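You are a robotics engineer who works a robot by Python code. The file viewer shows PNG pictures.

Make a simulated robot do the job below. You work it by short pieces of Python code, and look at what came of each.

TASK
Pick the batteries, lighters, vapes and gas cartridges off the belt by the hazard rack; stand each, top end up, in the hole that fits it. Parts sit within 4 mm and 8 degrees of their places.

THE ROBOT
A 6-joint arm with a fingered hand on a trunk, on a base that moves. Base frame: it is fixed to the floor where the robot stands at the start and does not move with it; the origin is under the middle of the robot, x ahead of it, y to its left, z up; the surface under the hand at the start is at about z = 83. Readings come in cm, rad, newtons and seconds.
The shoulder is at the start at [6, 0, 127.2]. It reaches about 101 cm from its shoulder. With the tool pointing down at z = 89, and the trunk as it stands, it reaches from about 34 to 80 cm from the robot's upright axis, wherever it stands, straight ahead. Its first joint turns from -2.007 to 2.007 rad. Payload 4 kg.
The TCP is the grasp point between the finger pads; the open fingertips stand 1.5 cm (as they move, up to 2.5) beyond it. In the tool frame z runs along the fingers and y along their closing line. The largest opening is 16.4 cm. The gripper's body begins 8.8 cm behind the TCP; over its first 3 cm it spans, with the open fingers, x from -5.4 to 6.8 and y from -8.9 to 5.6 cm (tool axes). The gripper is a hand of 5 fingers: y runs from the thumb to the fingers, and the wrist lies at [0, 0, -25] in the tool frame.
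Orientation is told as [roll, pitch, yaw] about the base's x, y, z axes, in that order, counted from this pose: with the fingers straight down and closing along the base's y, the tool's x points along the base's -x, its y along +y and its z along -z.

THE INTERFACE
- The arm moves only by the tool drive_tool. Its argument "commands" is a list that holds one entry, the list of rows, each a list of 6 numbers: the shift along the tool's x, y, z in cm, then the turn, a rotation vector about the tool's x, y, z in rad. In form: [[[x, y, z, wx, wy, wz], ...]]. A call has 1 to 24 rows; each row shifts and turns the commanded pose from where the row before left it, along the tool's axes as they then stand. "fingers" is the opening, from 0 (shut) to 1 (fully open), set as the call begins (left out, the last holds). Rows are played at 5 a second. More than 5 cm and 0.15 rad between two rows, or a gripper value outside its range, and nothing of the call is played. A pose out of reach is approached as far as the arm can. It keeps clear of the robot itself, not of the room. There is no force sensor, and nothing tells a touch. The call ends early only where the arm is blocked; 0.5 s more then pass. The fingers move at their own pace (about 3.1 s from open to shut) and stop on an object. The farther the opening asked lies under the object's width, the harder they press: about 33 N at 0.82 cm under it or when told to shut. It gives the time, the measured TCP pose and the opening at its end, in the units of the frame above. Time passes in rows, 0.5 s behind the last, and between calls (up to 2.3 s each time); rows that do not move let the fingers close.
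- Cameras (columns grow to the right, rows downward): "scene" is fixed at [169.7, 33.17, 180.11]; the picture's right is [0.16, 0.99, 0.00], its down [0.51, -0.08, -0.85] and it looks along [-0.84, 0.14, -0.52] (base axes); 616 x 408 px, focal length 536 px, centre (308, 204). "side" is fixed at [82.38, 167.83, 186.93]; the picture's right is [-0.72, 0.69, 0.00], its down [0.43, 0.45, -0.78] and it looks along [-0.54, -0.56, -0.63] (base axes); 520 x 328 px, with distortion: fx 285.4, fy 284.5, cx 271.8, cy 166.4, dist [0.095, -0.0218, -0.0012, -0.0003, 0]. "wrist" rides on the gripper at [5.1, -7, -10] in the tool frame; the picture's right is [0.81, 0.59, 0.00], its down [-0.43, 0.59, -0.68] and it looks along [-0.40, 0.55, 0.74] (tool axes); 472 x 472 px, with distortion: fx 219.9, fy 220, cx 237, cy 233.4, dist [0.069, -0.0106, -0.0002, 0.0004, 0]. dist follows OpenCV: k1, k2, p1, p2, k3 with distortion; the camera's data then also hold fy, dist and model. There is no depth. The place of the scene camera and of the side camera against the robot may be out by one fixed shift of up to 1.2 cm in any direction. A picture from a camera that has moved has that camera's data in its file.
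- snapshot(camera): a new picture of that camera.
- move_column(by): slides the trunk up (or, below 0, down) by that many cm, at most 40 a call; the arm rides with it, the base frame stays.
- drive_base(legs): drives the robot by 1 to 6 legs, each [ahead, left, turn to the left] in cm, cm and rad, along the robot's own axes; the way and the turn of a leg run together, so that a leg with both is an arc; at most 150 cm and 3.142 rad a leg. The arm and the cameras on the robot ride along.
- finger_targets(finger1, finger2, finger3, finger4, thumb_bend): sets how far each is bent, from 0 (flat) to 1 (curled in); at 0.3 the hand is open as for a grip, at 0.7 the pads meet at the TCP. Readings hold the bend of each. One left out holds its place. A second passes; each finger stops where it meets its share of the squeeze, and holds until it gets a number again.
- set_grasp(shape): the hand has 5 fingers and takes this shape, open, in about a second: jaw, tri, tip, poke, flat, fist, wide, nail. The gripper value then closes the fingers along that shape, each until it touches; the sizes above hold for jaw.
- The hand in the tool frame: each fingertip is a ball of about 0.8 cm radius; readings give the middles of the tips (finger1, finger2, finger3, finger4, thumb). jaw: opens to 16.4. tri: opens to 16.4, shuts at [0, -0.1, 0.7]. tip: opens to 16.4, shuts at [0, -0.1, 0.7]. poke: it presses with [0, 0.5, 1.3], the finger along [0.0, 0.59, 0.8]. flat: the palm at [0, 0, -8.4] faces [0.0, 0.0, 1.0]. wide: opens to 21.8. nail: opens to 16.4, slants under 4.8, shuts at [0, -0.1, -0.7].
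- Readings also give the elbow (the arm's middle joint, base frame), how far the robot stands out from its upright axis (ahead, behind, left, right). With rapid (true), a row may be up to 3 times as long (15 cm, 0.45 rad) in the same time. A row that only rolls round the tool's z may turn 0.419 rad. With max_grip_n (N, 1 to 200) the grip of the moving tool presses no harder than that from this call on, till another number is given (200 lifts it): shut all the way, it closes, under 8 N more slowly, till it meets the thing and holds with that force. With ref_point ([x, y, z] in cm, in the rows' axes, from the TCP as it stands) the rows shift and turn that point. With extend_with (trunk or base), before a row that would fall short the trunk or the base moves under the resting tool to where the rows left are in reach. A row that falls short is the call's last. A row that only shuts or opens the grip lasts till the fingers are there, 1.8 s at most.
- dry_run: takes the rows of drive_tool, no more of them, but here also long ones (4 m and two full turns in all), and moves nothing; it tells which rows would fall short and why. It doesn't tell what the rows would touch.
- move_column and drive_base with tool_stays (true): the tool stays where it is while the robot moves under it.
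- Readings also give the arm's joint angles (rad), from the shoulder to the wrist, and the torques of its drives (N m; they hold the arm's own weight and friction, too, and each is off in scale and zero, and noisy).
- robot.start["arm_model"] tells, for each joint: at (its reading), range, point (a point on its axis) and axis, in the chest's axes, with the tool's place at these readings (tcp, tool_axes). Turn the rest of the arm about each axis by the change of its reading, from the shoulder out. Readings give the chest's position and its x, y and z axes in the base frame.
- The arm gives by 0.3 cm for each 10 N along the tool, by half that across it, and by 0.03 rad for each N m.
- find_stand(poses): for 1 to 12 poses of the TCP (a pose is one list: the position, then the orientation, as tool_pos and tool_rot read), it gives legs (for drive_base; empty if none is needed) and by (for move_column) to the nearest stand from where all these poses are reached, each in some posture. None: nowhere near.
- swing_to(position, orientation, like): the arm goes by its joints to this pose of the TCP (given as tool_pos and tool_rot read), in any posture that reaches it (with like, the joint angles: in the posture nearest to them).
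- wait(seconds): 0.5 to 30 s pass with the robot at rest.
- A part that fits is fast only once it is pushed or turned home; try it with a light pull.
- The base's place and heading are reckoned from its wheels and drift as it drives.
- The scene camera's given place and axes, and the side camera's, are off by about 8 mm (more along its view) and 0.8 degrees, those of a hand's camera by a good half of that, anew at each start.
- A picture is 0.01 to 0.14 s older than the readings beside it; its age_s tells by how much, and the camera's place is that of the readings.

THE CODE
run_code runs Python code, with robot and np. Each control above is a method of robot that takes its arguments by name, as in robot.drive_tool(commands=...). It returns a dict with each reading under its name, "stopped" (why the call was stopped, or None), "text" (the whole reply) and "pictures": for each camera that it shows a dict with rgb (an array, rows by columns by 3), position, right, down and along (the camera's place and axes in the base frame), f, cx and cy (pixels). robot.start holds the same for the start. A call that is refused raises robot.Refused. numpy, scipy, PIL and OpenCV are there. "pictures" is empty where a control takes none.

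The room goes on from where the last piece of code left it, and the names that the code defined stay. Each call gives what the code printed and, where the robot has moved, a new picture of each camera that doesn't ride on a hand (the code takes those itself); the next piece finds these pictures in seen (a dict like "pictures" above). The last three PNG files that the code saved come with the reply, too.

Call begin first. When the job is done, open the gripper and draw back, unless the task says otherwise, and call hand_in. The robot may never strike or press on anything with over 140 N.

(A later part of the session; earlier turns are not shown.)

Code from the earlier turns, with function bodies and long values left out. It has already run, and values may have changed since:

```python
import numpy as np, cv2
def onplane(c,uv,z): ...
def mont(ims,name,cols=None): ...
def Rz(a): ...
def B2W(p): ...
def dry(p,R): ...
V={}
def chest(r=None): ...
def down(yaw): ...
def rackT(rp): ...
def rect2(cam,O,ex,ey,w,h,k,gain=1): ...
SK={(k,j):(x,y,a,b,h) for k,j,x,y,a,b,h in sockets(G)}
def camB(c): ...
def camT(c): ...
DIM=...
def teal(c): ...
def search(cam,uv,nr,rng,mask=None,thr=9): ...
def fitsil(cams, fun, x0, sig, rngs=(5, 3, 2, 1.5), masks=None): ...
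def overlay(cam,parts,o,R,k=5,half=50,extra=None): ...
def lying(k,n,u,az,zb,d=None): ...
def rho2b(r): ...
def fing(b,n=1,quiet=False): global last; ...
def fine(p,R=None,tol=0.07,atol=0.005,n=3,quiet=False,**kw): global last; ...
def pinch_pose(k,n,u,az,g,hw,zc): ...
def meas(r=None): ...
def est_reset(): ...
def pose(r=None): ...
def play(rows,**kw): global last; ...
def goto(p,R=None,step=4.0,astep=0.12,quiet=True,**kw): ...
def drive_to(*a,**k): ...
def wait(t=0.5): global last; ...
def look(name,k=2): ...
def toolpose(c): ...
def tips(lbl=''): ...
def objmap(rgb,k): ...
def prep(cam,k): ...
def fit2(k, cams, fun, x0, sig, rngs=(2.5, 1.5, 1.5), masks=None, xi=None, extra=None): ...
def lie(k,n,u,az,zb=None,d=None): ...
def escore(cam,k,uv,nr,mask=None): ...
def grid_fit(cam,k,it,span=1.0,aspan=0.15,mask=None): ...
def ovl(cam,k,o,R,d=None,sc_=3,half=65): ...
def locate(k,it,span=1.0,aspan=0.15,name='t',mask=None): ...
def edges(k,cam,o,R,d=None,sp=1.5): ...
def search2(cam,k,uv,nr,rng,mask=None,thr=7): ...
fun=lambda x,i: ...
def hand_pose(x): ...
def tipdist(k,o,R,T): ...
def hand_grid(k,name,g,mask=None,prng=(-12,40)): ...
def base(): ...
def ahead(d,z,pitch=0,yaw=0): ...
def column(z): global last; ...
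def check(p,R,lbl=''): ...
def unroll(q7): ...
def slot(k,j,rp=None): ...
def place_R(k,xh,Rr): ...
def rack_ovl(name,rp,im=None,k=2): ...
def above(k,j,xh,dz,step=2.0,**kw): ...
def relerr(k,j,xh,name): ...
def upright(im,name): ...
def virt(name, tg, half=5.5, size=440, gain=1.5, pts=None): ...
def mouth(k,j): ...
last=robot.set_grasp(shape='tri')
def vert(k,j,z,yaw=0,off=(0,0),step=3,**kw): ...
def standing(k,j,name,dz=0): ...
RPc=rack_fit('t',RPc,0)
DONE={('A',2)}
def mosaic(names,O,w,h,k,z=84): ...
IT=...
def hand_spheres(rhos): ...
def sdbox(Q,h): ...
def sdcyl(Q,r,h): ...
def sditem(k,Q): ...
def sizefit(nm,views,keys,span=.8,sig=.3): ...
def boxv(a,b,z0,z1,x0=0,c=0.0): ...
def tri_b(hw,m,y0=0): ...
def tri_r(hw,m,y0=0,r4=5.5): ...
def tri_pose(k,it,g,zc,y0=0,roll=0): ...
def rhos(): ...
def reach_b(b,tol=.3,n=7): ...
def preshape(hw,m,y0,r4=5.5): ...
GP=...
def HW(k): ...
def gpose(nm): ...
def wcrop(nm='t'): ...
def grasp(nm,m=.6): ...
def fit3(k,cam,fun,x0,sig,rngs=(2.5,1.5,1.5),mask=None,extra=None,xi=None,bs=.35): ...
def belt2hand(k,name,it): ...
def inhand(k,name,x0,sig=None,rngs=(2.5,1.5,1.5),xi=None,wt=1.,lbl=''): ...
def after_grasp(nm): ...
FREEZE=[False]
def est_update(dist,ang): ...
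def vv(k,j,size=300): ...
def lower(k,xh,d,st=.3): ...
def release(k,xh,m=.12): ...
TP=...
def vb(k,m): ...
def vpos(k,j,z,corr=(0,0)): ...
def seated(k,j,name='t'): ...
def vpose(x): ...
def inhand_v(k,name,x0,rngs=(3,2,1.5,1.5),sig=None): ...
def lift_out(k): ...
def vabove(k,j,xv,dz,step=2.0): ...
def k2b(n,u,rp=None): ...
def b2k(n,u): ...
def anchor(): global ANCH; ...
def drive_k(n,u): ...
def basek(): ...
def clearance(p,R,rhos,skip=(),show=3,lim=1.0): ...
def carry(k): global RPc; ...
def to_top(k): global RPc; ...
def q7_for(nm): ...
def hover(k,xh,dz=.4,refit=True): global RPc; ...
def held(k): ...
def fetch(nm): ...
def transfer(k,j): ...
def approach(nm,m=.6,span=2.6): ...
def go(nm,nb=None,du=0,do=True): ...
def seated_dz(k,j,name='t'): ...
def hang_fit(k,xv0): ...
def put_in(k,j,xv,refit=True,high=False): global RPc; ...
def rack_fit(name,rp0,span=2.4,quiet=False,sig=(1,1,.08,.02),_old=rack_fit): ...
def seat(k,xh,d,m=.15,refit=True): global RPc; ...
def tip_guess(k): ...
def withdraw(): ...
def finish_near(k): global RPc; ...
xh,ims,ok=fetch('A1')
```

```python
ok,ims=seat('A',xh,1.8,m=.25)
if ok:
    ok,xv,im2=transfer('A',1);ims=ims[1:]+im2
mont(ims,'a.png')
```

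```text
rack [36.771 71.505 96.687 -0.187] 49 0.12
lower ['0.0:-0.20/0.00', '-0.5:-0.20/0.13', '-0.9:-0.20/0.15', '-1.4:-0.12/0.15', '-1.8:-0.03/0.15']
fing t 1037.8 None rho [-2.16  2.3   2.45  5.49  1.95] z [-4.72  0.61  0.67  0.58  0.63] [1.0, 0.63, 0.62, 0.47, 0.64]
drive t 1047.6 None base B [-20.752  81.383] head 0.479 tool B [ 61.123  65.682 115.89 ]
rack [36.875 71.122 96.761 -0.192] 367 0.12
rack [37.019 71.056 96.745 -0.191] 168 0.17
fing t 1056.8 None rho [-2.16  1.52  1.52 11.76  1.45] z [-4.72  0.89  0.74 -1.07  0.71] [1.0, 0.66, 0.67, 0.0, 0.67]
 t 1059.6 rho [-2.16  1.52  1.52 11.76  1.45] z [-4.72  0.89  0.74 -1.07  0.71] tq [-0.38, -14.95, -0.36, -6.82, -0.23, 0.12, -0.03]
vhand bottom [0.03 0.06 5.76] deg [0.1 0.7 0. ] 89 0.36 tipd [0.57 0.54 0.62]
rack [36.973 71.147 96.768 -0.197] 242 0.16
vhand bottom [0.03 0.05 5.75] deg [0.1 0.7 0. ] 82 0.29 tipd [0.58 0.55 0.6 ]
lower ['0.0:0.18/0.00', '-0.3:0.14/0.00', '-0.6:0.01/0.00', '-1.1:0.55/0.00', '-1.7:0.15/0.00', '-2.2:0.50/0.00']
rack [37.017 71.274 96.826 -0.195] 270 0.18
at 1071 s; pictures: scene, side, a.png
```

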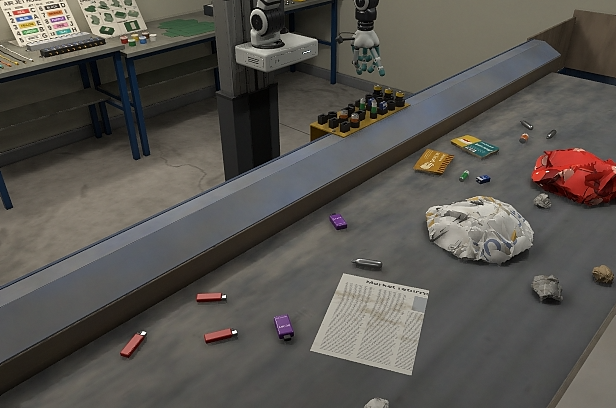

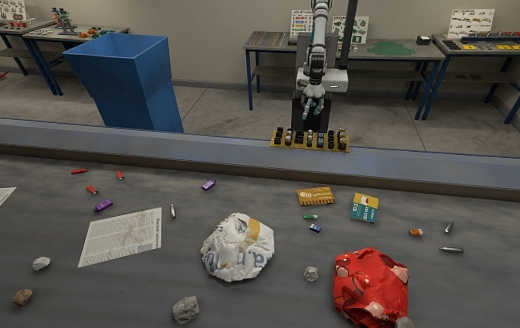

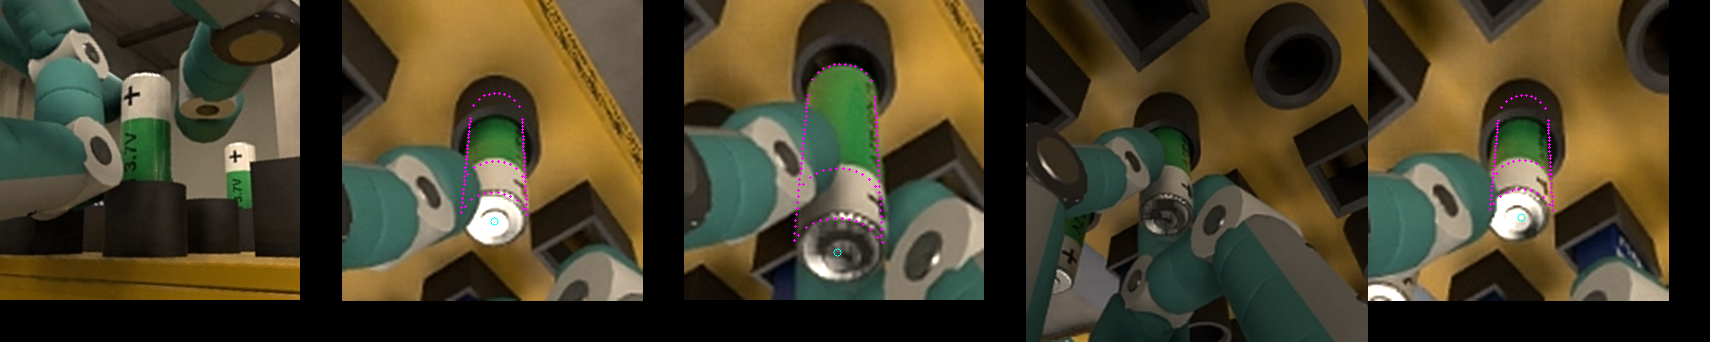

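```python
GP['V'].update(g=4.5,y0=-.6,zc=.92,r4=6.0)
mont(go('V2'),'a.png')
```

```text
drive t 1075.5 None base B [-13.418  26.657] head 0.457 tool B [ 43.053  14.829 116.   ]
drive t 1076.7 None base B [-13.19   27.546] head 0.468 tool B [ 43.238  16.425 115.99 ]
V2 grasp q [-0.01  1.16  0.    1.22 -0.    0.77  2.07] err 0.0000 margin 0.65
locate V [58.121 14.862  2.464] 117 0.39
locate V [58.064 14.905  2.464] 151 0.20
shift [ 0.72  0.39 -0.  ] min clear 4.16
at 1088 s; pictures: scene, side, a.png
```

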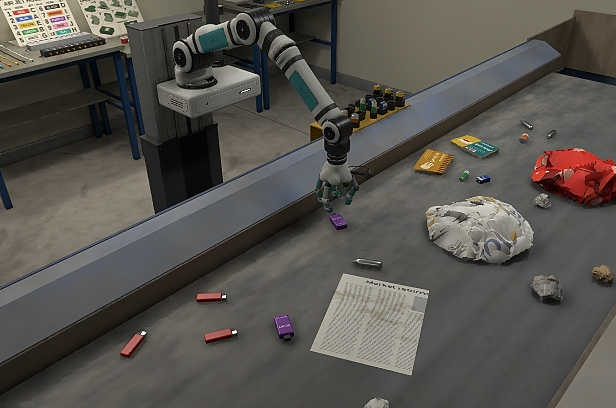

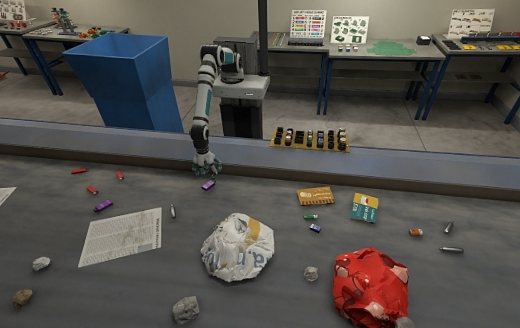

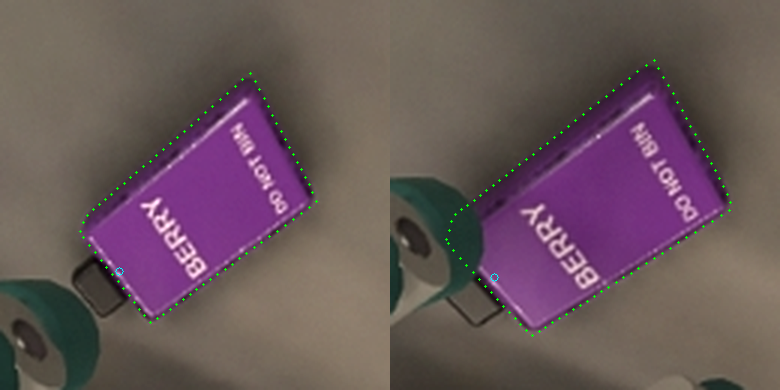

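```python
xh,ims,ok=fetch('V2');mont(ims,'a.png')
```

```text
locate V [57.996 14.928  2.461] 167 0.15
fing t 1092.2 None rho [-2.16  2.31  2.25  6.1   3.01] z [-4.72  0.73  0.79  0.61  0.69] [1.0, 0.62, 0.62, 0.44, 0.6]
 t 1092.8 rho [-2.16  2.31  2.25  6.1   3.01] z [-4.72  0.73  0.79  0.61  0.69] tq [0.5, -23.87, -0.25, -6.28, -0.17, 0.09, -0.09]
 t 1094.6 rho [-2.16  2.31  2.25  6.1   3.01] z [-4.72  0.73  0.79  0.61  0.69] tq [0.68, -24.87, -0.33, -6.57, -0.11, -0.14, -0.16]
locate V [57.966 14.922  2.457] 141 0.37
onbelt [ 4.46 -0.58  0.73] [ 0.2 -0.  -0. ]
inhand  [ 4.48 -0.56  0.84] deg [-0.3  0.4 -0.3] 148 0.13 b-0.23 tipd [0.55 0.51 0.62]
held width 3.62 (item 3.71)
drive t 1107.3 None base B [-2.184 73.47 ] head 0.465 tool B [ 81.22   56.071 114.06 ]
drive t 1110.4 None base B [-46.592  80.691] head 0.466 tool B [ 36.922  63.79  113.98 ]
 t 1110.4 rho [-2.16  2.31  2.25  6.1   3.01] z [-4.72  0.73  0.79  0.61  0.69] tq [0.28, -22.5, -0.41, -8.66, -0.12, -1.06, -0.15]
rack [37.201 71.162 96.726 -0.203] 254 0.14
rack [37.19  71.055 96.606 -0.206] 135 0.15
inhand upright [ 4.5  -0.54  0.88] deg [-0.1  0.9 -0.2] 131 0.13 b-0.25 tipd [0.55 0.52 0.62]
ik  [-0.04  1.02  0.    1.77  0.05 -1.21 -1.59] err 0.0000 margin 0.20
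rack [37.144 71.047 96.549 -0.206] 18 0.11
rack [37.192 71.034 96.479 -0.206] 30 0.17
rack [37.241 71.049 96.608 -0.201] 47 0.26
inhand hover [ 4.5  -0.53  0.89] deg [-0.1  0.9 -0.2] 129 0.12 b-0.18 tipd [0.57 0.51 0.63]
bottom vs mouth [0.01 0.01 0.41] lean deg [-0.1 -0. ]
 t 1117.5 rho [-2.16  2.25  2.25  6.1   3.01] z [-4.72  0.82  0.79  0.61  0.69] tq [-0.58, -21.2, -0.28, -5.4, -0.12, -1.95, -0.18]
max depth 1.6000000000000005 1.16
at 1118 s; pictures: scene, side, a.png
```

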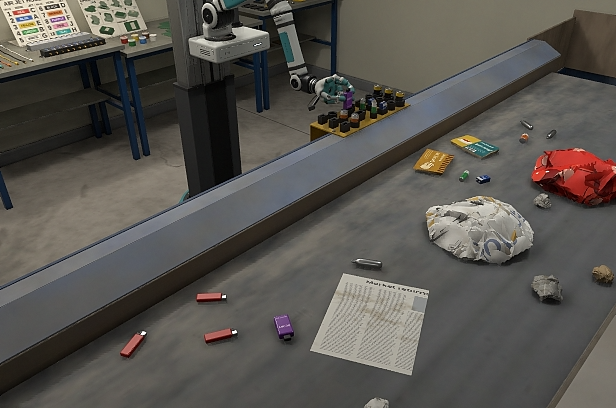

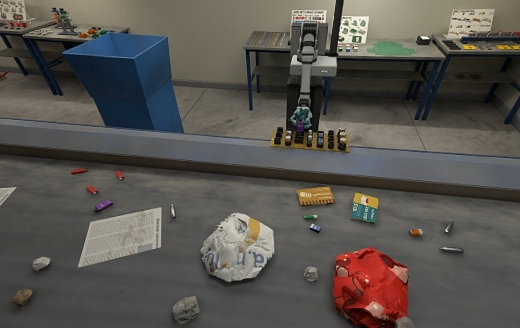

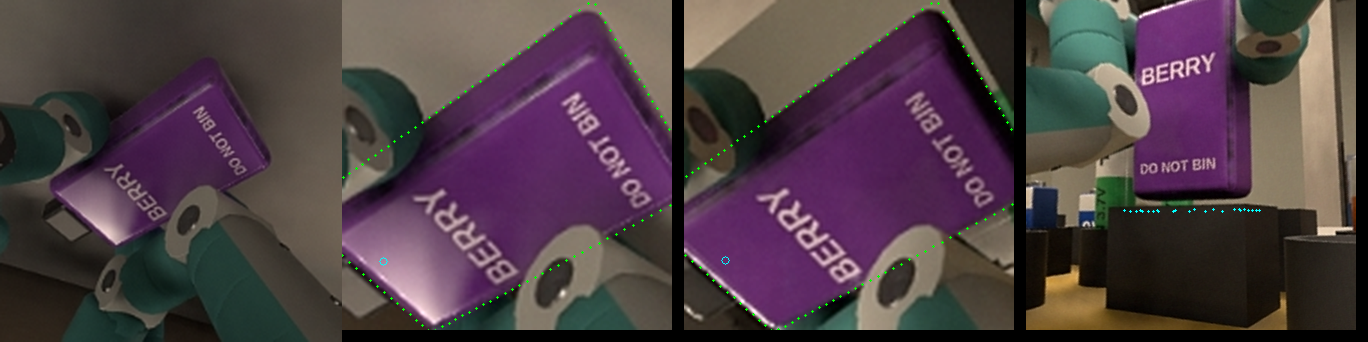

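```python
ok,ims=seat('V',xh,1.3,m=.15)
if ok:
    withdraw();ims.append(to_top('V'))
mont(ims,'a.png')
```

```text
rack [37.251 71.052 96.605 -0.201] 47 0.26
lower ['0.0:-0.15/0.00', '-0.5:-0.06/0.00', '-0.9:-0.23/0.00', '-1.3:-0.19/0.00']
fing t 1124.0 None rho [-2.16  2.89  2.88  6.1   3.37] z [-4.72  0.8   0.68  0.61  0.68] [1.0, 0.59, 0.6, 0.44, 0.58]
drive t 1133.4 None base B [-21.401  75.929] head 0.463 tool B [ 60.109  59.001 115.83 ]
rack [37.607 70.885 96.819 -0.21 ] 304 0.11
rack [37.63  70.687 96.826 -0.208] 218 0.14
at 1142 s; pictures: scene, side, a.png
```

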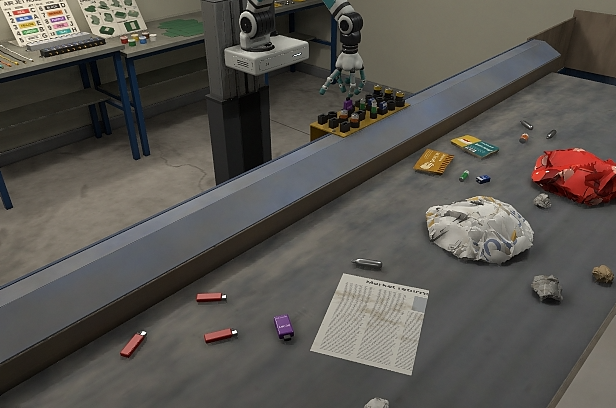

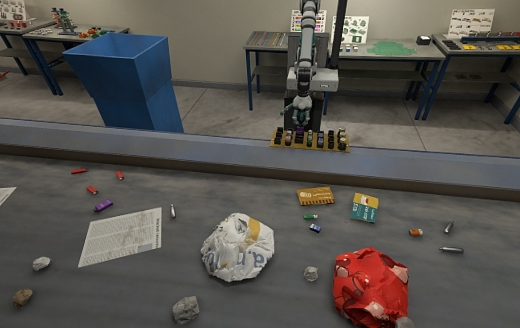

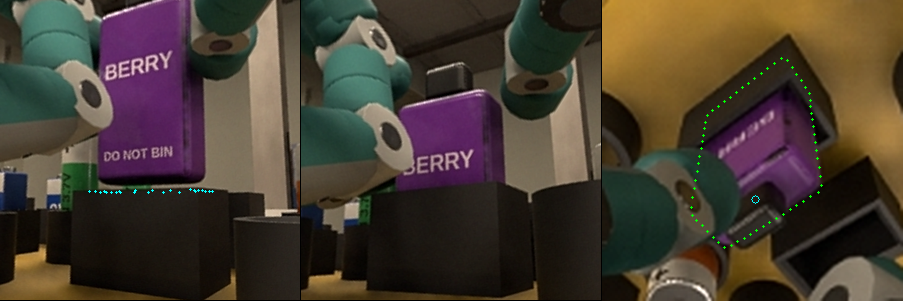

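```python
xv,ims=lift_out('V');print('guess',tip_guess('V'))
ok=False
if np.abs(np.degrees(xv[3:])).max()<9 and np.abs(xv[:2]-tip_guess('V')[:2]).max()<.35:
    ok,im2=put_in('V',1,xv);ims=ims[2:]+im2
mont(ims,'a.png')
```

```text
fing t 1145.8 None rho [-2.16  1.82  1.79 11.85  1.49] z [-4.72  0.79  0.84 -1.12  0.65] [1.0, 0.65, 0.64, 0.0, 0.67]
 t 1148.7 rho [-2.16  1.69  1.75 11.85  1.49] z [-4.72  0.74  0.8  -1.12  0.65] tq [0.72, -15.9, -0.34, -7.12, -0.11, 0.13, -0.16]
vhand bottom [ 0.18 -0.08  6.28] deg [ 0.2 -0.2  0.9] 96 0.14 tipd [0.56 0.57 0.55]
guess [ 0.    -0.273  6.22   0.041  0.     0.   ]
rack [37.625 70.803 96.801 -0.208] 243 0.16
vhand bottom [ 0.17 -0.08  6.31] deg [0.4 0.1 1.1] 81 0.18 tipd [0.55 0.55 0.56]
lower ['0.0:0.49/0.00', '-0.3:0.40/0.00', '-0.6:0.50/0.00', '-1.1:0.12/0.00', '-1.8:0.17/0.00', '-2.4:0.13/0.00', '-3.1:0.29/0.00']
rack [37.647 70.824 96.724 -0.212] 256 0.15
at 1162 s; pictures: scene, side, a.png
```

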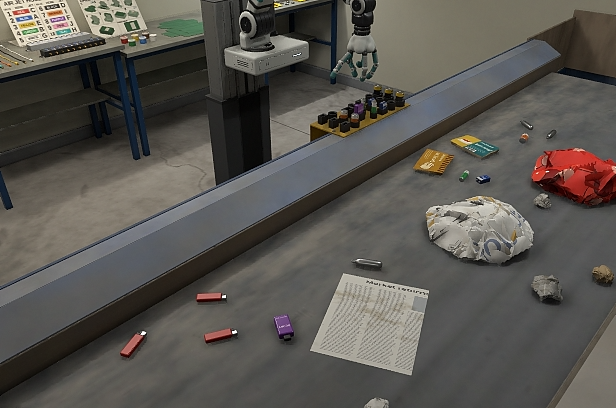

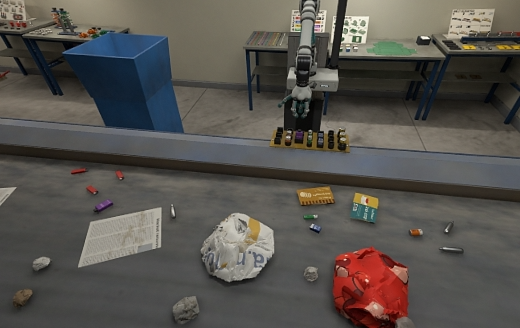

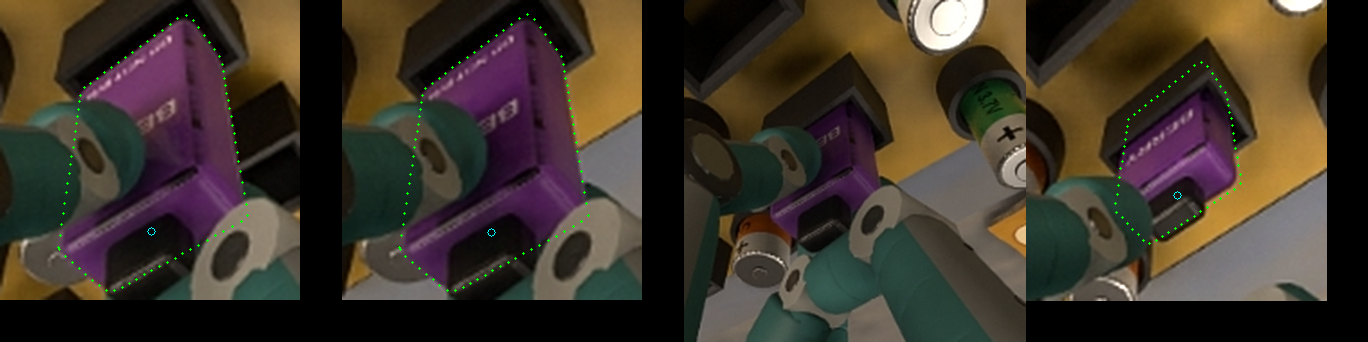

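```python
anchor();goto(*ahead(56,116));drive_k(-48,20)
reach_b([None,0,0,0,0],n=4)
def camk(az): return down(RPc[3]+np.radians(az-54))
pk=lambda n,u,z:B2W(list(k2b(n,u))+[z])
goto(pk(5,20,112),camk(0));p,R=pk(3,20,76),camk(0);check(p,R);dry(p,R)
goto(p,R);a=look('under0',1);goto(p,camk(-45));b=look('under1',1);goto(p,camk(45));c=look('under2',1);goto(p,camk(0));goto(pk(5,20,116),camk(0))
mont([np.clip(x[::-1,::-1]*1.8,0,255).astype(np.uint8) for x in (c,a,b)],'a.png')
```

```text
drive t 1168.7 None base B [-53.26   27.275] head 0.445 tool B [  1.711  14.235 115.9  ]
ik  [-0.02  1.05  0.    1.86 -0.    0.23 -0.61] err 0.0000 margin 0.71
every row is in reach
fingertips at the last pose, as now bent (base frame): [[-10.1, 11.1, 80.7], [-13.7, 22.8, 76.9], [-1.8, 16.6, 77.0], [-4.0, 3.0, 77.0], [-17.8, 1.0, 77.2]]
at 1186 s; pictures: scene, side, a.png
```

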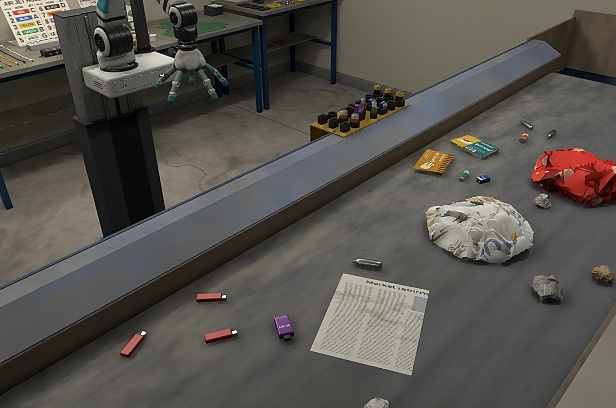

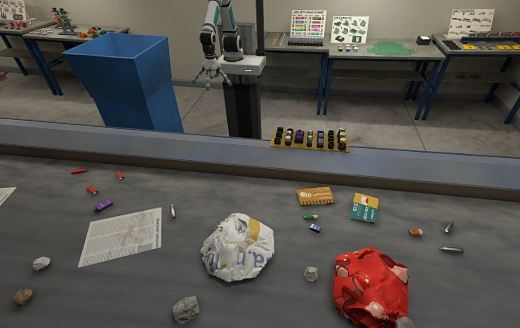

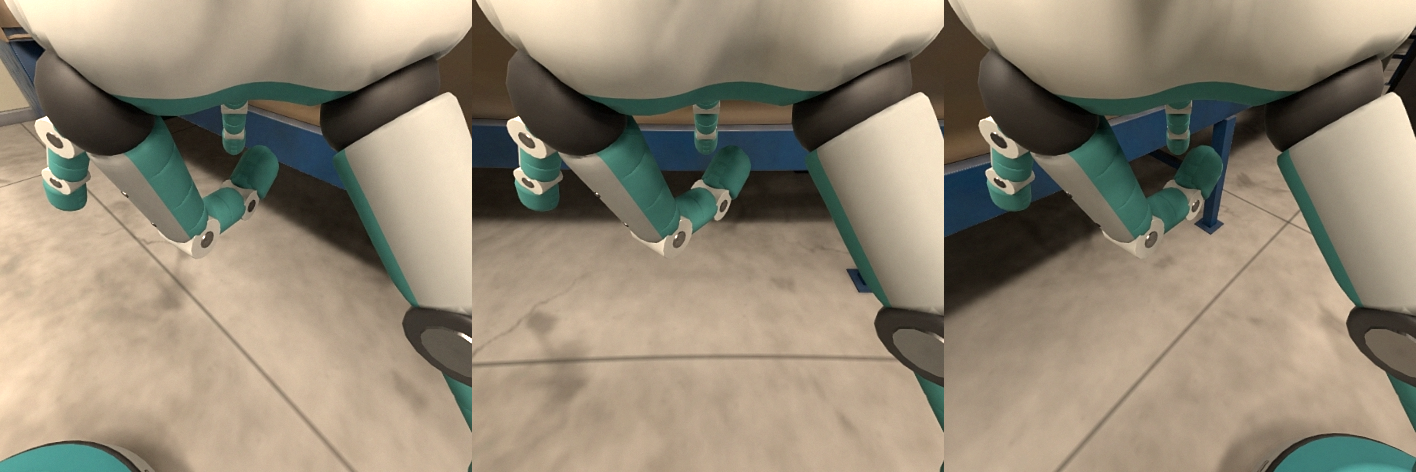

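```python
print('leg',b2k(*onplane(camB(V['under1']),(206,244),0)[0][:2]),b2k(*onplane(camB(V['under0']),(471-(860-472),471-282),0)[0][:2]))
def floormap(nm):
    cam=camB(V[nm]);o=list(k2b(80,240))+[0];Rk=Rz(RPc[3]+.012);return rect2(cam,o,Rk@[0,-1,0],Rk@[-1,0,0],340,70,4,1.8)
mont([floormap(n) for n in ('under2','under0')],'a.png',1)
```

```text
leg (np.float64(45.09499446597138), np.float64(-49.59264360052764)) (np.float64(46.28911052868469), np.float64(-48.98505248997715))
at 1186 s; pictures: a.png
```

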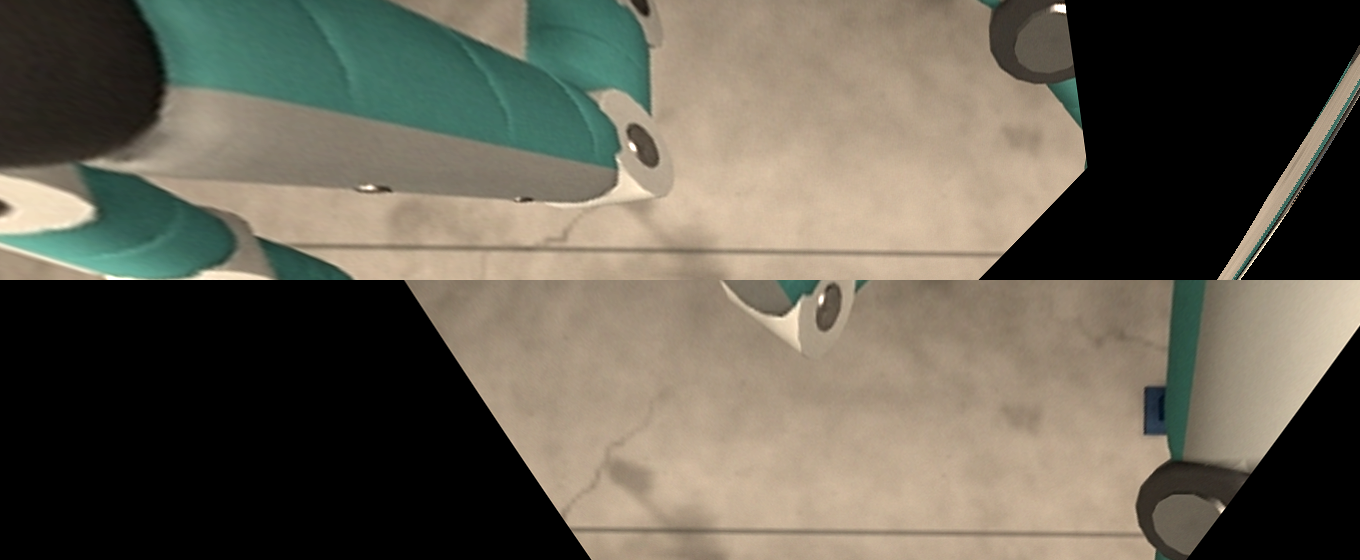

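```python
def carry(k):
    global RPc
    uc=81.26+SK[(k,0)][1];nb=-55+(2.8 if k=='V' else 0)
    p=pose()[0];cp=chest()[0];d=(p-cp)*[1,1,0];L_=np.linalg.norm(d)
    if L_>73: goto(p*[1,1,0]+[0,0,max(p[2],99)]);p=cp+d*72/L_
    goto(p*[1,1,0]+[0,0,114])
    if basek()[0]>-4: drive_k(-7,basek()[1])
    column(125);unroll(-1.57);goto(*ahead(72,114));goto(*ahead(85,114,.6),astep=.09)
    drive_k(-8,uc);drive_k(nb,uc);tips()
    goto(*ahead(84,114.5,.6));look('t');RPc=rack_fit('t',RPc,2.8)
    goto(*ahead(82,114.5,1.0),astep=.09);look('t');RPc=rack_fit('t',RPc,0);goto(*ahead(80.5,114.5,1.4),astep=.09)
mont(go('V1',nb=5),'a.png');print(basek(),last['chest position'])
```

```text
drive t 1191.5 None base B [-17.724  29.964] head 0.449 tool B [ 38.715  16.965 115.97 ]
drive t 1194.7 None base B [-22.528 -16.725] head 0.449 tool B [ 34.002 -29.172 115.89 ]
drive t 1196.7 None base B [ -8.163 -18.093] head 0.453 tool B [ 48.98  -30.958 115.82 ]
V1 grasp q [-0.01  1.46  0.    0.61 -0.    1.07 -1.02] err 0.0000 margin 0.34
locate V [ 67.757 -34.309  -0.773] 110 0.26
locate V [ 67.813 -34.371  -0.771] 150 0.21
shift [-0.33 -0.39 -0.02] min clear 6.50
(np.float64(4.335590557839488), np.float64(-14.987692582299005)) [5.37, -19.12, 125.3]
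at 1205 s; pictures: scene, side, a.png
```

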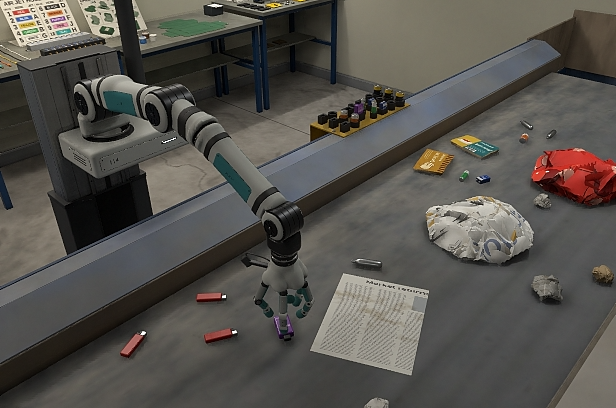

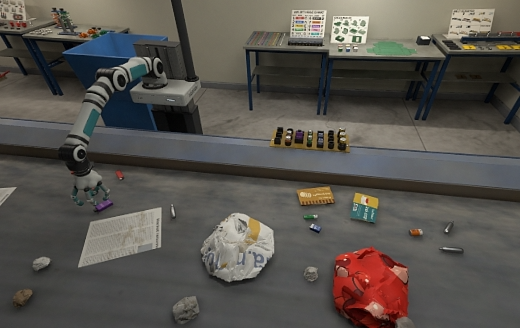

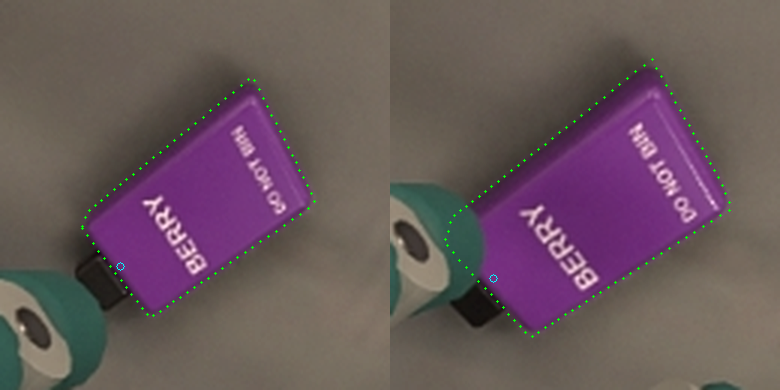

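```python
xh,ims,ok=fetch('V1');mont(ims[1:],'a.png')
```

```text
locate V [ 67.828 -34.366  -0.772] 168 0.39
fing t 1209.7 None rho [-2.16  2.46  2.38  6.22  3.12] z [-4.72  0.88  0.88  0.58  0.85] [1.0, 0.62, 0.62, 0.44, 0.61]
 t 1210.3 rho [-2.16  2.46  2.38  6.22  3.12] z [-4.72  0.88  0.88  0.58  0.85] tq [0.2, -25.07, -0.42, -7.04, -0.22, -0.24, -0.07]
 t 1212.1 rho [-2.16  2.46  2.38  6.22  3.12] z [-4.72  0.88  0.88  0.58  0.85] tq [-0.09, -26.57, -0.35, -7.53, -0.25, 0.11, -0.05]
locate V [ 67.835 -34.303  -0.783] 147 0.34
onbelt [ 4.54 -0.52  0.75] [ 0.6 -0.  -0. ]
inhand  [ 4.52 -0.42  0.87] deg [ 0.8 -0.5  0.6] 155 0.14 b-0.33 tipd [0.66 0.55 0.78]
held width 3.84 (item 3.71)
drive t 1217.2 None base B [-19.157 -15.915] head 0.454 tool B [ 51.405 -30.93  113.92 ]
drive t 1226.0 None base B [-1.425 74.985] head 0.44 tool B [ 81.413  55.589 114.03 ]
drive t 1229.1 None base B [-44.951  81.792] head 0.452 tool B [ 38.199  63.003 114.16 ]
 t 1229.1 rho [-2.16  2.46  2.38  6.22  3.12] z [-4.72  0.88  0.88  0.58  0.85] tq [0.22, -22.44, -0.44, -8.75, -0.08, -1.06, -0.16]
rack [37.766 69.721 96.693 -0.225] 251 0.13
rack [37.711 69.764 96.617 -0.227] 122 0.15
inhand upright [ 4.55 -0.39  0.88] deg [1.7 0.7 0.1] 153 0.10 b-0.38 tipd [0.52 0.62 0.73]
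ik  [-0.03  1.01  0.    1.8   0.04 -1.23 -1.62] err 0.0001 margin 0.18
rack [37.782 69.613 96.613 -0.231] 28 0.17
rack [37.796 69.636 96.668 -0.233] 31 0.13
rack [37.802 69.785 96.599 -0.228] 45 0.20
inhand hover [ 4.55 -0.38  0.92] deg [2.  1.4 0. ] 115 0.17 b-0.32 tipd [0.52 0.63 0.73]
bottom vs mouth [0.04 0.01 0.39] lean deg [-0.7 -0.2]
 t 1236.2 rho [-2.16  2.28  2.38  6.22  3.12] z [-4.72  0.83  0.88  0.58  0.85] tq [-0.15, -21.85, -0.31, -5.11, -0.1, -2.08, -0.17]
max depth 1.5000000000000004 1.01
at 1236 s; pictures: scene, side, a.png
```

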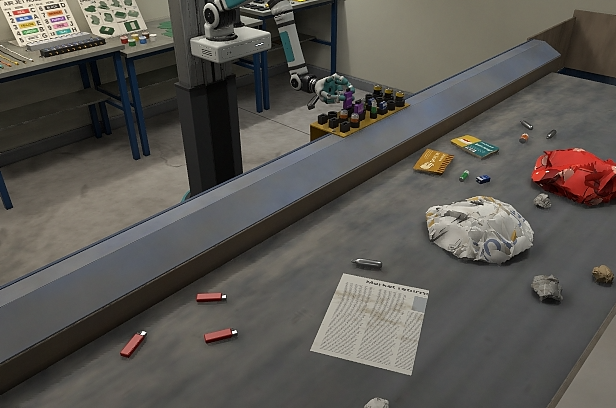

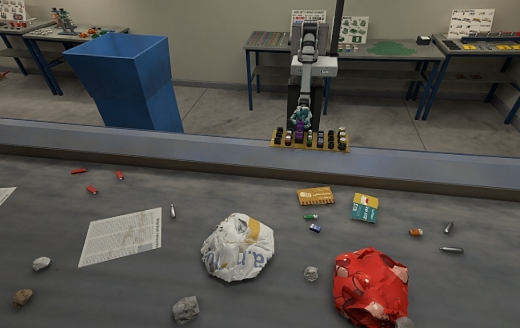

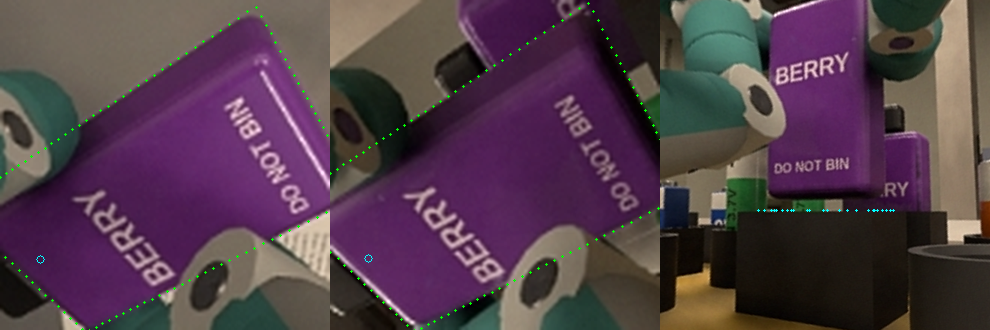

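```python
ok,ims=seat('V',xh,1.25,m=.2)
GP['L']['r4']=6.2
if ok: ims.append(finish_near('V'));ims+=go('L3',du=10)
mont(ims,'a.png')
```

```text
rack [37.801 69.791 96.599 -0.228] 44 0.22
lower ['0.0:-0.11/0.00', '-0.5:-0.08/0.00', '-0.9:0.09/0.00', '-1.2:-0.02/0.00']
fing t 1242.6 None rho [-2.16  2.95  2.84  6.22  3.56] z [-4.72  0.85  0.77  0.58  0.69] [1.0, 0.59, 0.6, 0.44, 0.58]
rack [37.76  69.705 96.69  -0.228] 300 0.12
drive t 1256.0 None base B [-19.712  29.135] head 0.437 tool B [ 37.418  15.67  116.11 ]
drive t 1259.0 None base B [-24.046 -18.204] head 0.423 tool B [ 32.704 -32.12  116.07 ]
drive t 1260.5 None base B [-16.74 -20.09] head 0.441 tool B [ 39.741 -33.312 116.04 ]
L3 grasp q [ 0.11  1.31  0.    0.91 -0.    0.93 -2.75] err 0.0000 margin 0.25
locate L [ 53.281 -45.617   0.848] 117 0.27
locate L [ 53.277 -45.554   0.841] 121 0.28
shift [-0.43  0.45  0.01] min clear 7.44
at 1267 s; pictures: scene, side, a.png
```

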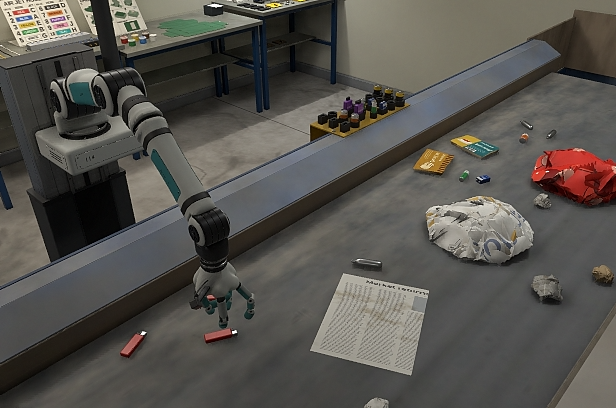

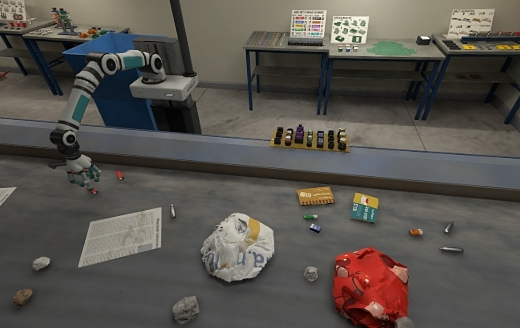

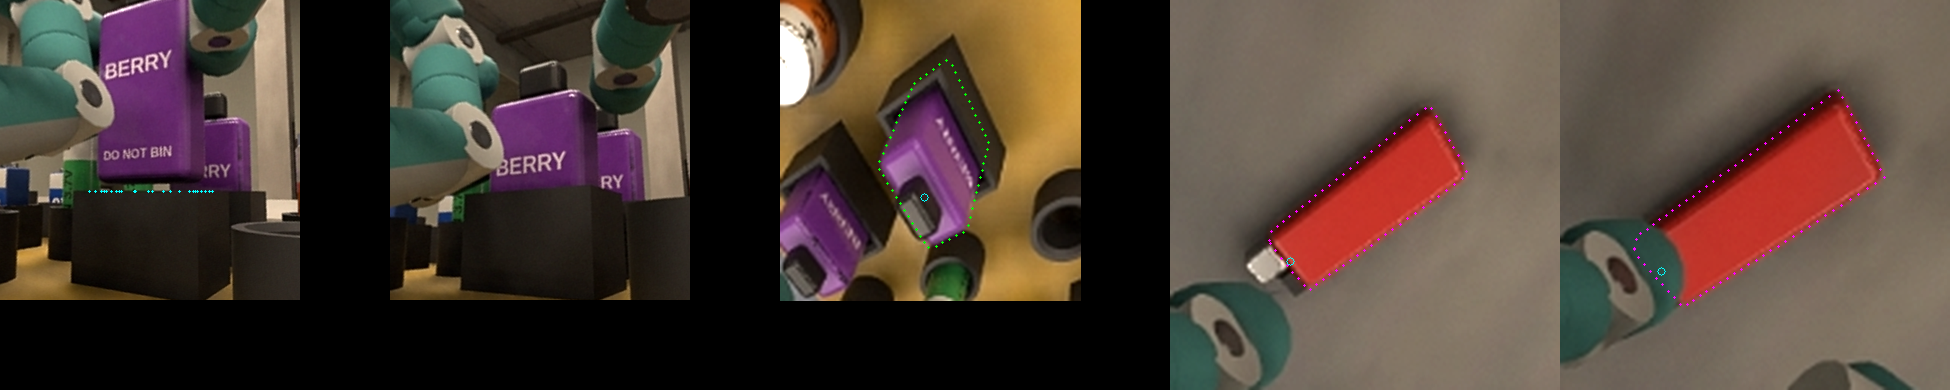

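```python
nm='L3';look('d0');p,R=gpose(nm);goto(p+[0,0,8]+R@[2,-5,0],R@Rz(.5));look('d1');goto(p+[0,0,9]+R@[6,-2,0],R@Rz(.5));look('d2');goto(p+[0,0,6],R)
im0=sizefit(nm,['d0','d1','d2'],['a','r','L'],span=.3,sig=.1)
GP['L'].update(g=4.6,zc=.84,y0=-.1,F=12)
ims=grasp(nm);held('L');mont(im0[1:]+ims,'a.png')
```

```text
L3 [ 53.29  -45.679   0.84 ] {'a': np.float64(1.144), 'r': np.float64(0.663), 'L': np.float64(6.379)} 333 0.16
locate L [ 53.264 -45.695   0.838] 144 0.20
fing t 1275.5 None rho [-2.16  2.22  2.3   6.36  1.71] z [-4.72  0.81  0.77  0.59  0.68] [1.0, 0.63, 0.63, 0.43, 0.66]
 t 1276.1 rho [-2.16  2.22  2.3   6.36  1.8 ] z [-4.72  0.81  0.77  0.59  0.64] tq [-0.18, -21.55, -0.41, -5.85, -0.05, -0.01, -0.09]
 t 1277.6 rho [-2.16  2.22  2.21  6.36  1.73] z [-4.72  0.81  0.83  0.59  0.74] tq [0.18, -25.1, -0.42, -7.42, -0.16, 0.1, -0.09]
held width 2.27 (item 2.29)
at 1278 s; pictures: scene, side, a.png
```

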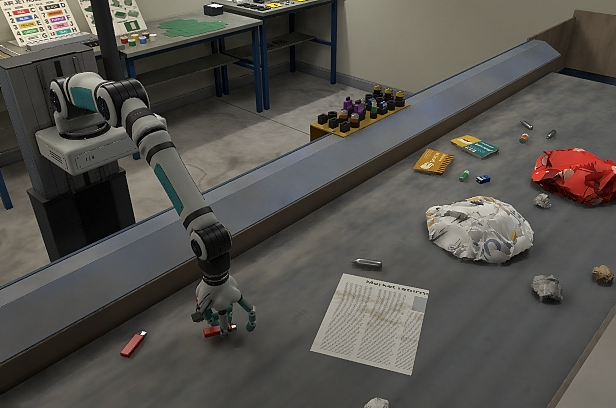

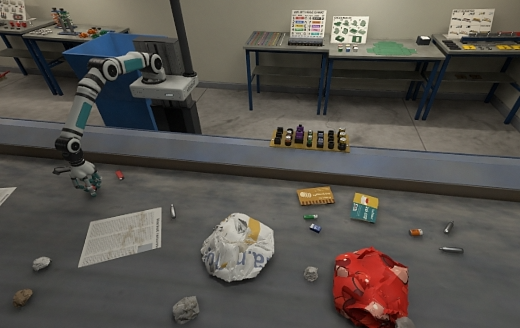

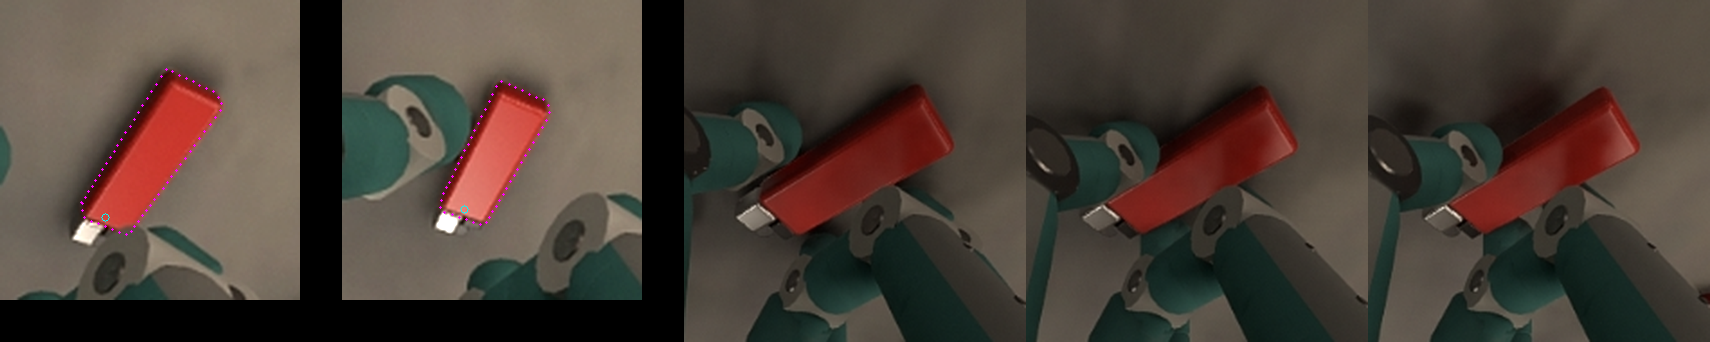

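```python
DIM['L'].update(r=.58,a=1.16);GP['L']['zc']=.9
xb,xh,ov=after_grasp(nm);assert held('L');del IT[nm];carry('L');xh,ims=hover('L',xh);mont([ov]+ims,'a.png')
```

```text
locate L [ 53.225 -45.69    0.841] 146 0.31
onbelt [ 4.63 -0.08  0.96] [-0.1 -0.  -0. ]
inhand  [ 4.65 -0.03  0.93] deg [ 0.3  0.2 -3.1] 144 0.15 b-0.19 tipd [0.69 0.67 0.52]
held width 2.27 (item 2.32)
drive t 1282.7 None base B [-21.722 -18.872] head 0.441 tool B [ 46.877 -42.455 114.03 ]
drive t 1292.3 None base B [-4.802 61.041] head 0.432 tool B [ 78.125  41.677 113.8  ]
drive t 1295.5 None base B [-51.604  71.885] head 0.439 tool B [ 31.897  52.668 114.05 ]
 t 1295.5 rho [-2.16  2.15  2.21  6.36  1.73] z [-4.72  0.84  0.83  0.59  0.74] tq [0.21, -22.43, -0.37, -8.71, -0.13, -1.06, -0.13]
rack [37.749 69.758 96.762 -0.251] 269 0.10
rack [37.646 69.858 96.702 -0.247] 173 0.12
inhand upright [4.64 0.   1.01] deg [-0.4 -0.7 -3.2] 145 0.13 b-0.13 tipd [0.58 0.55 0.62]
ik  [-0.    1.03  0.    1.79 -0.04 -1.26 -1.55] err 0.0000 margin 0.16
rack [37.743 69.791 96.675 -0.249] 37 0.17
rack [37.805 69.703 96.702 -0.249] 67 0.19
rack [37.751 69.756 96.8   -0.25 ] 62 0.13
inhand hover [ 4.65 -0.    1.01] deg [-0.4 -0.4 -3.6] 146 0.13 b-0.15 tipd [0.59 0.55 0.61]
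bottom vs mouth [ 0.   -0.01  0.39] lean deg [-0.3 -0. ]
 t 1303.9 rho [-2.16  2.15  2.09  6.36  1.73] z [-4.72  0.84  0.92  0.59  0.74] tq [-0.07, -21.91, -0.53, -4.91, -0.12, -1.94, -0.13]
max depth 2.2000000000000006 1.85
at 1304 s; pictures: scene, side, a.png
```

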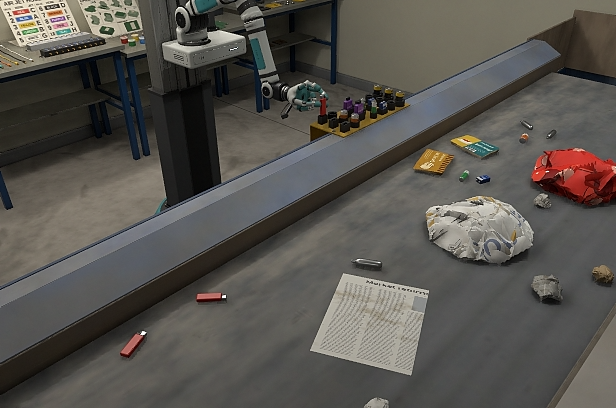

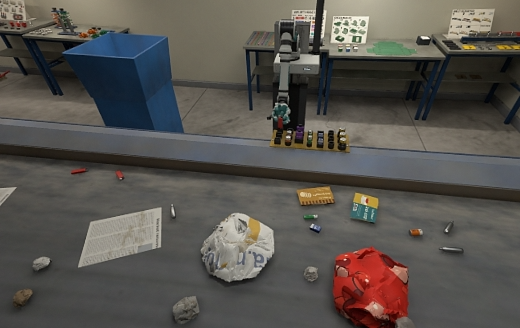

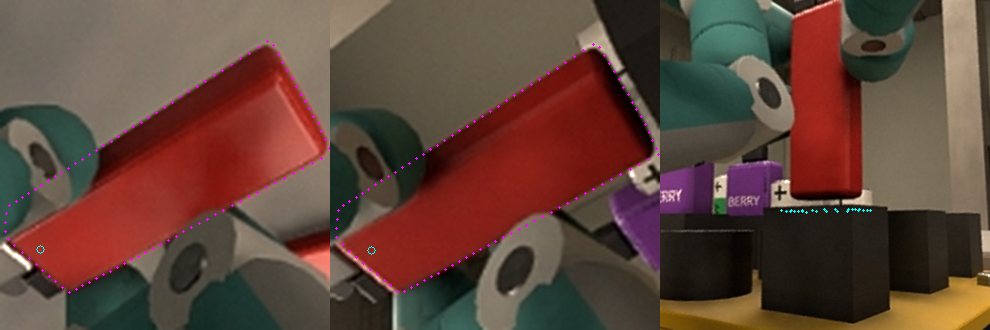

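```python
xh[5]*=.6;TP['L'].update(y0=.1,z=5.3)
ok,ims=seat('L',xh,1.8,m=.2)
if ok:
    withdraw();ims.append(to_top('L'))
mont(ims,'a.png')
```

```text
rack [37.759 69.771 96.797 -0.249] 64 0.12
lower ['0.0:-0.04/0.00', '-0.5:0.01/0.11', '-0.9:-0.02/0.07', '-1.4:0.19/0.07', '-1.8:0.10/0.07']
fing t 1311.7 None rho [-2.16  2.81  2.87  6.36  2.22] z [-4.72  0.7   0.74  0.59  0.62] [1.0, 0.6, 0.6, 0.43, 0.63]
drive t 1322.2 None base B [-22.614  65.143] head 0.417 tool B [ 58.213  44.466 116.01 ]
fingers not there [-2.16  2.32  2.34 10.69  1.97]
rack [37.977 69.849 96.796 -0.253] 200 0.11
rack [37.923 69.882 96.902 -0.251] 151 0.14
at 1335 s; pictures: scene, side, a.png
```

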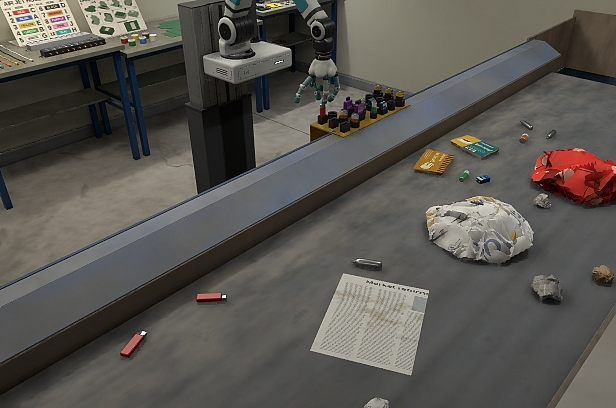

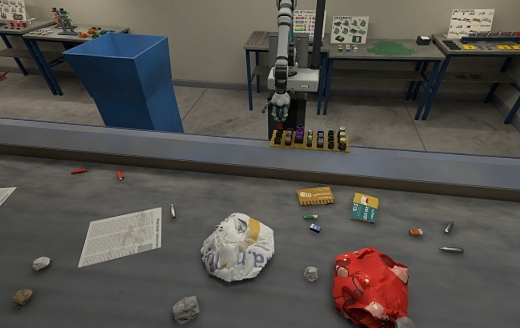

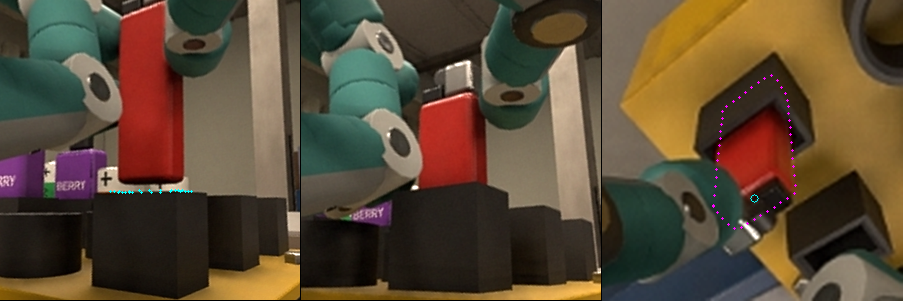

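```python
def shift_on(k,j):
    xv,ims=lift_out(k);g_=tip_guess(k);print('guess',g_.round(2))
    if np.abs(np.degrees(xv[3:])).max()<9 and np.abs(xv[:2]-g_[:2]).max()<.45:
        ok,im2=put_in(k,j,xv);return ok,xv,ims[2:]+im2[1:]
    print('CHECK HANG');return False,xv,ims
ok,xv,ims=shift_on('L',2);mont(ims,'a.png')
```

```text
fing t 1338.9 None rho [-2.16  1.6   1.66 11.58  1.11] z [-4.72  0.75  0.77 -0.99  0.71] [1.0, 0.66, 0.65, 0.09, 0.69]
 t 1342.0 rho [-2.16  1.52  1.66 11.58  1.11] z [-4.72  0.79  0.77 -0.99  0.71] tq [0.26, -14.83, -0.52, -6.5, -0.18, -0.02, -0.1]
vhand bottom [-0.01  0.15  5.95] deg [-0.4  0.3 -0.5] 55 0.16 tipd [0.6  0.6  0.64]
guess [ 0.   -0.06  6.02  0.03  0.    0.  ]
rack [37.772 69.885 96.701 -0.248] 130 0.19
vhand bottom [-0.02  0.11  5.95] deg [-0.2  0.3 -1.1] 54 0.23 tipd [0.61 0.63 0.62]
lower ['0.0:-0.43/0.00', '-0.3:-0.25/0.00', '-0.6:-0.26/0.00', '-1.1:-0.06/0.19', '-1.8:0.08/0.19', '-2.4:0.49/0.19', '-3.1:0.01/0.19']
rack [37.873 69.856 96.706 -0.252] 137 0.14
at 1355 s; pictures: scene, side, a.png
```

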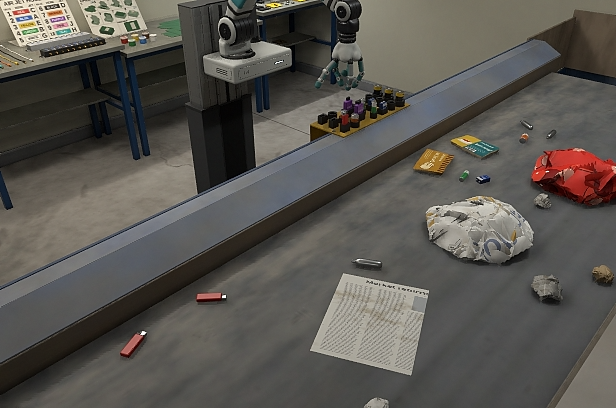

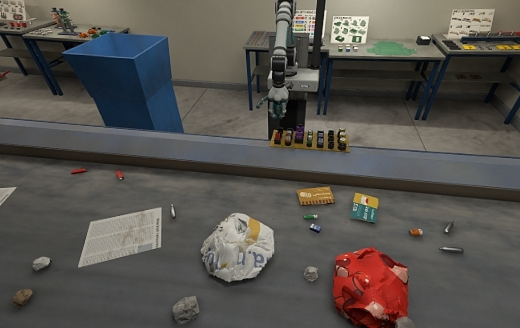

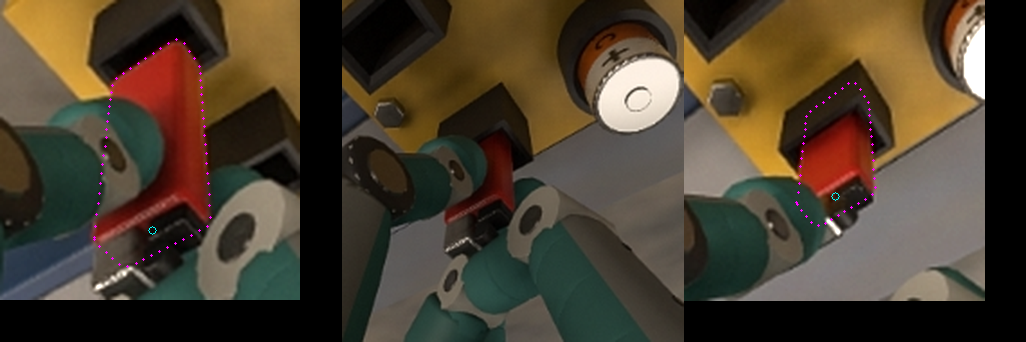

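```python
mont(go('L2',nb=-11,du=5),'a.png');print(b2k(*IT['L2'][:2]))
```

```text
drive t 1362.6 None base B [-25.995 -15.133] head 0.427 tool B [ 30.804 -29.228 116.22 ]
drive t 1363.8 None base B [-26.289 -13.986] head 0.409 tool B [ 30.035 -29.107 116.2  ]
L2 grasp q [ 0.05  1.15  0.    1.22 -0.    0.76 -2.36] err 0.0000 margin 0.65
locate L [ 40.52  -36.066   0.563] 123 0.18
locate L [ 40.489 -36.046   0.564] 127 0.41
shift [ 0.33 -0.32  0.08] min clear 3.28
(np.float64(59.25667567983866), np.float64(-20.99021441056766))
at 1372 s; pictures: scene, side, a.png
```

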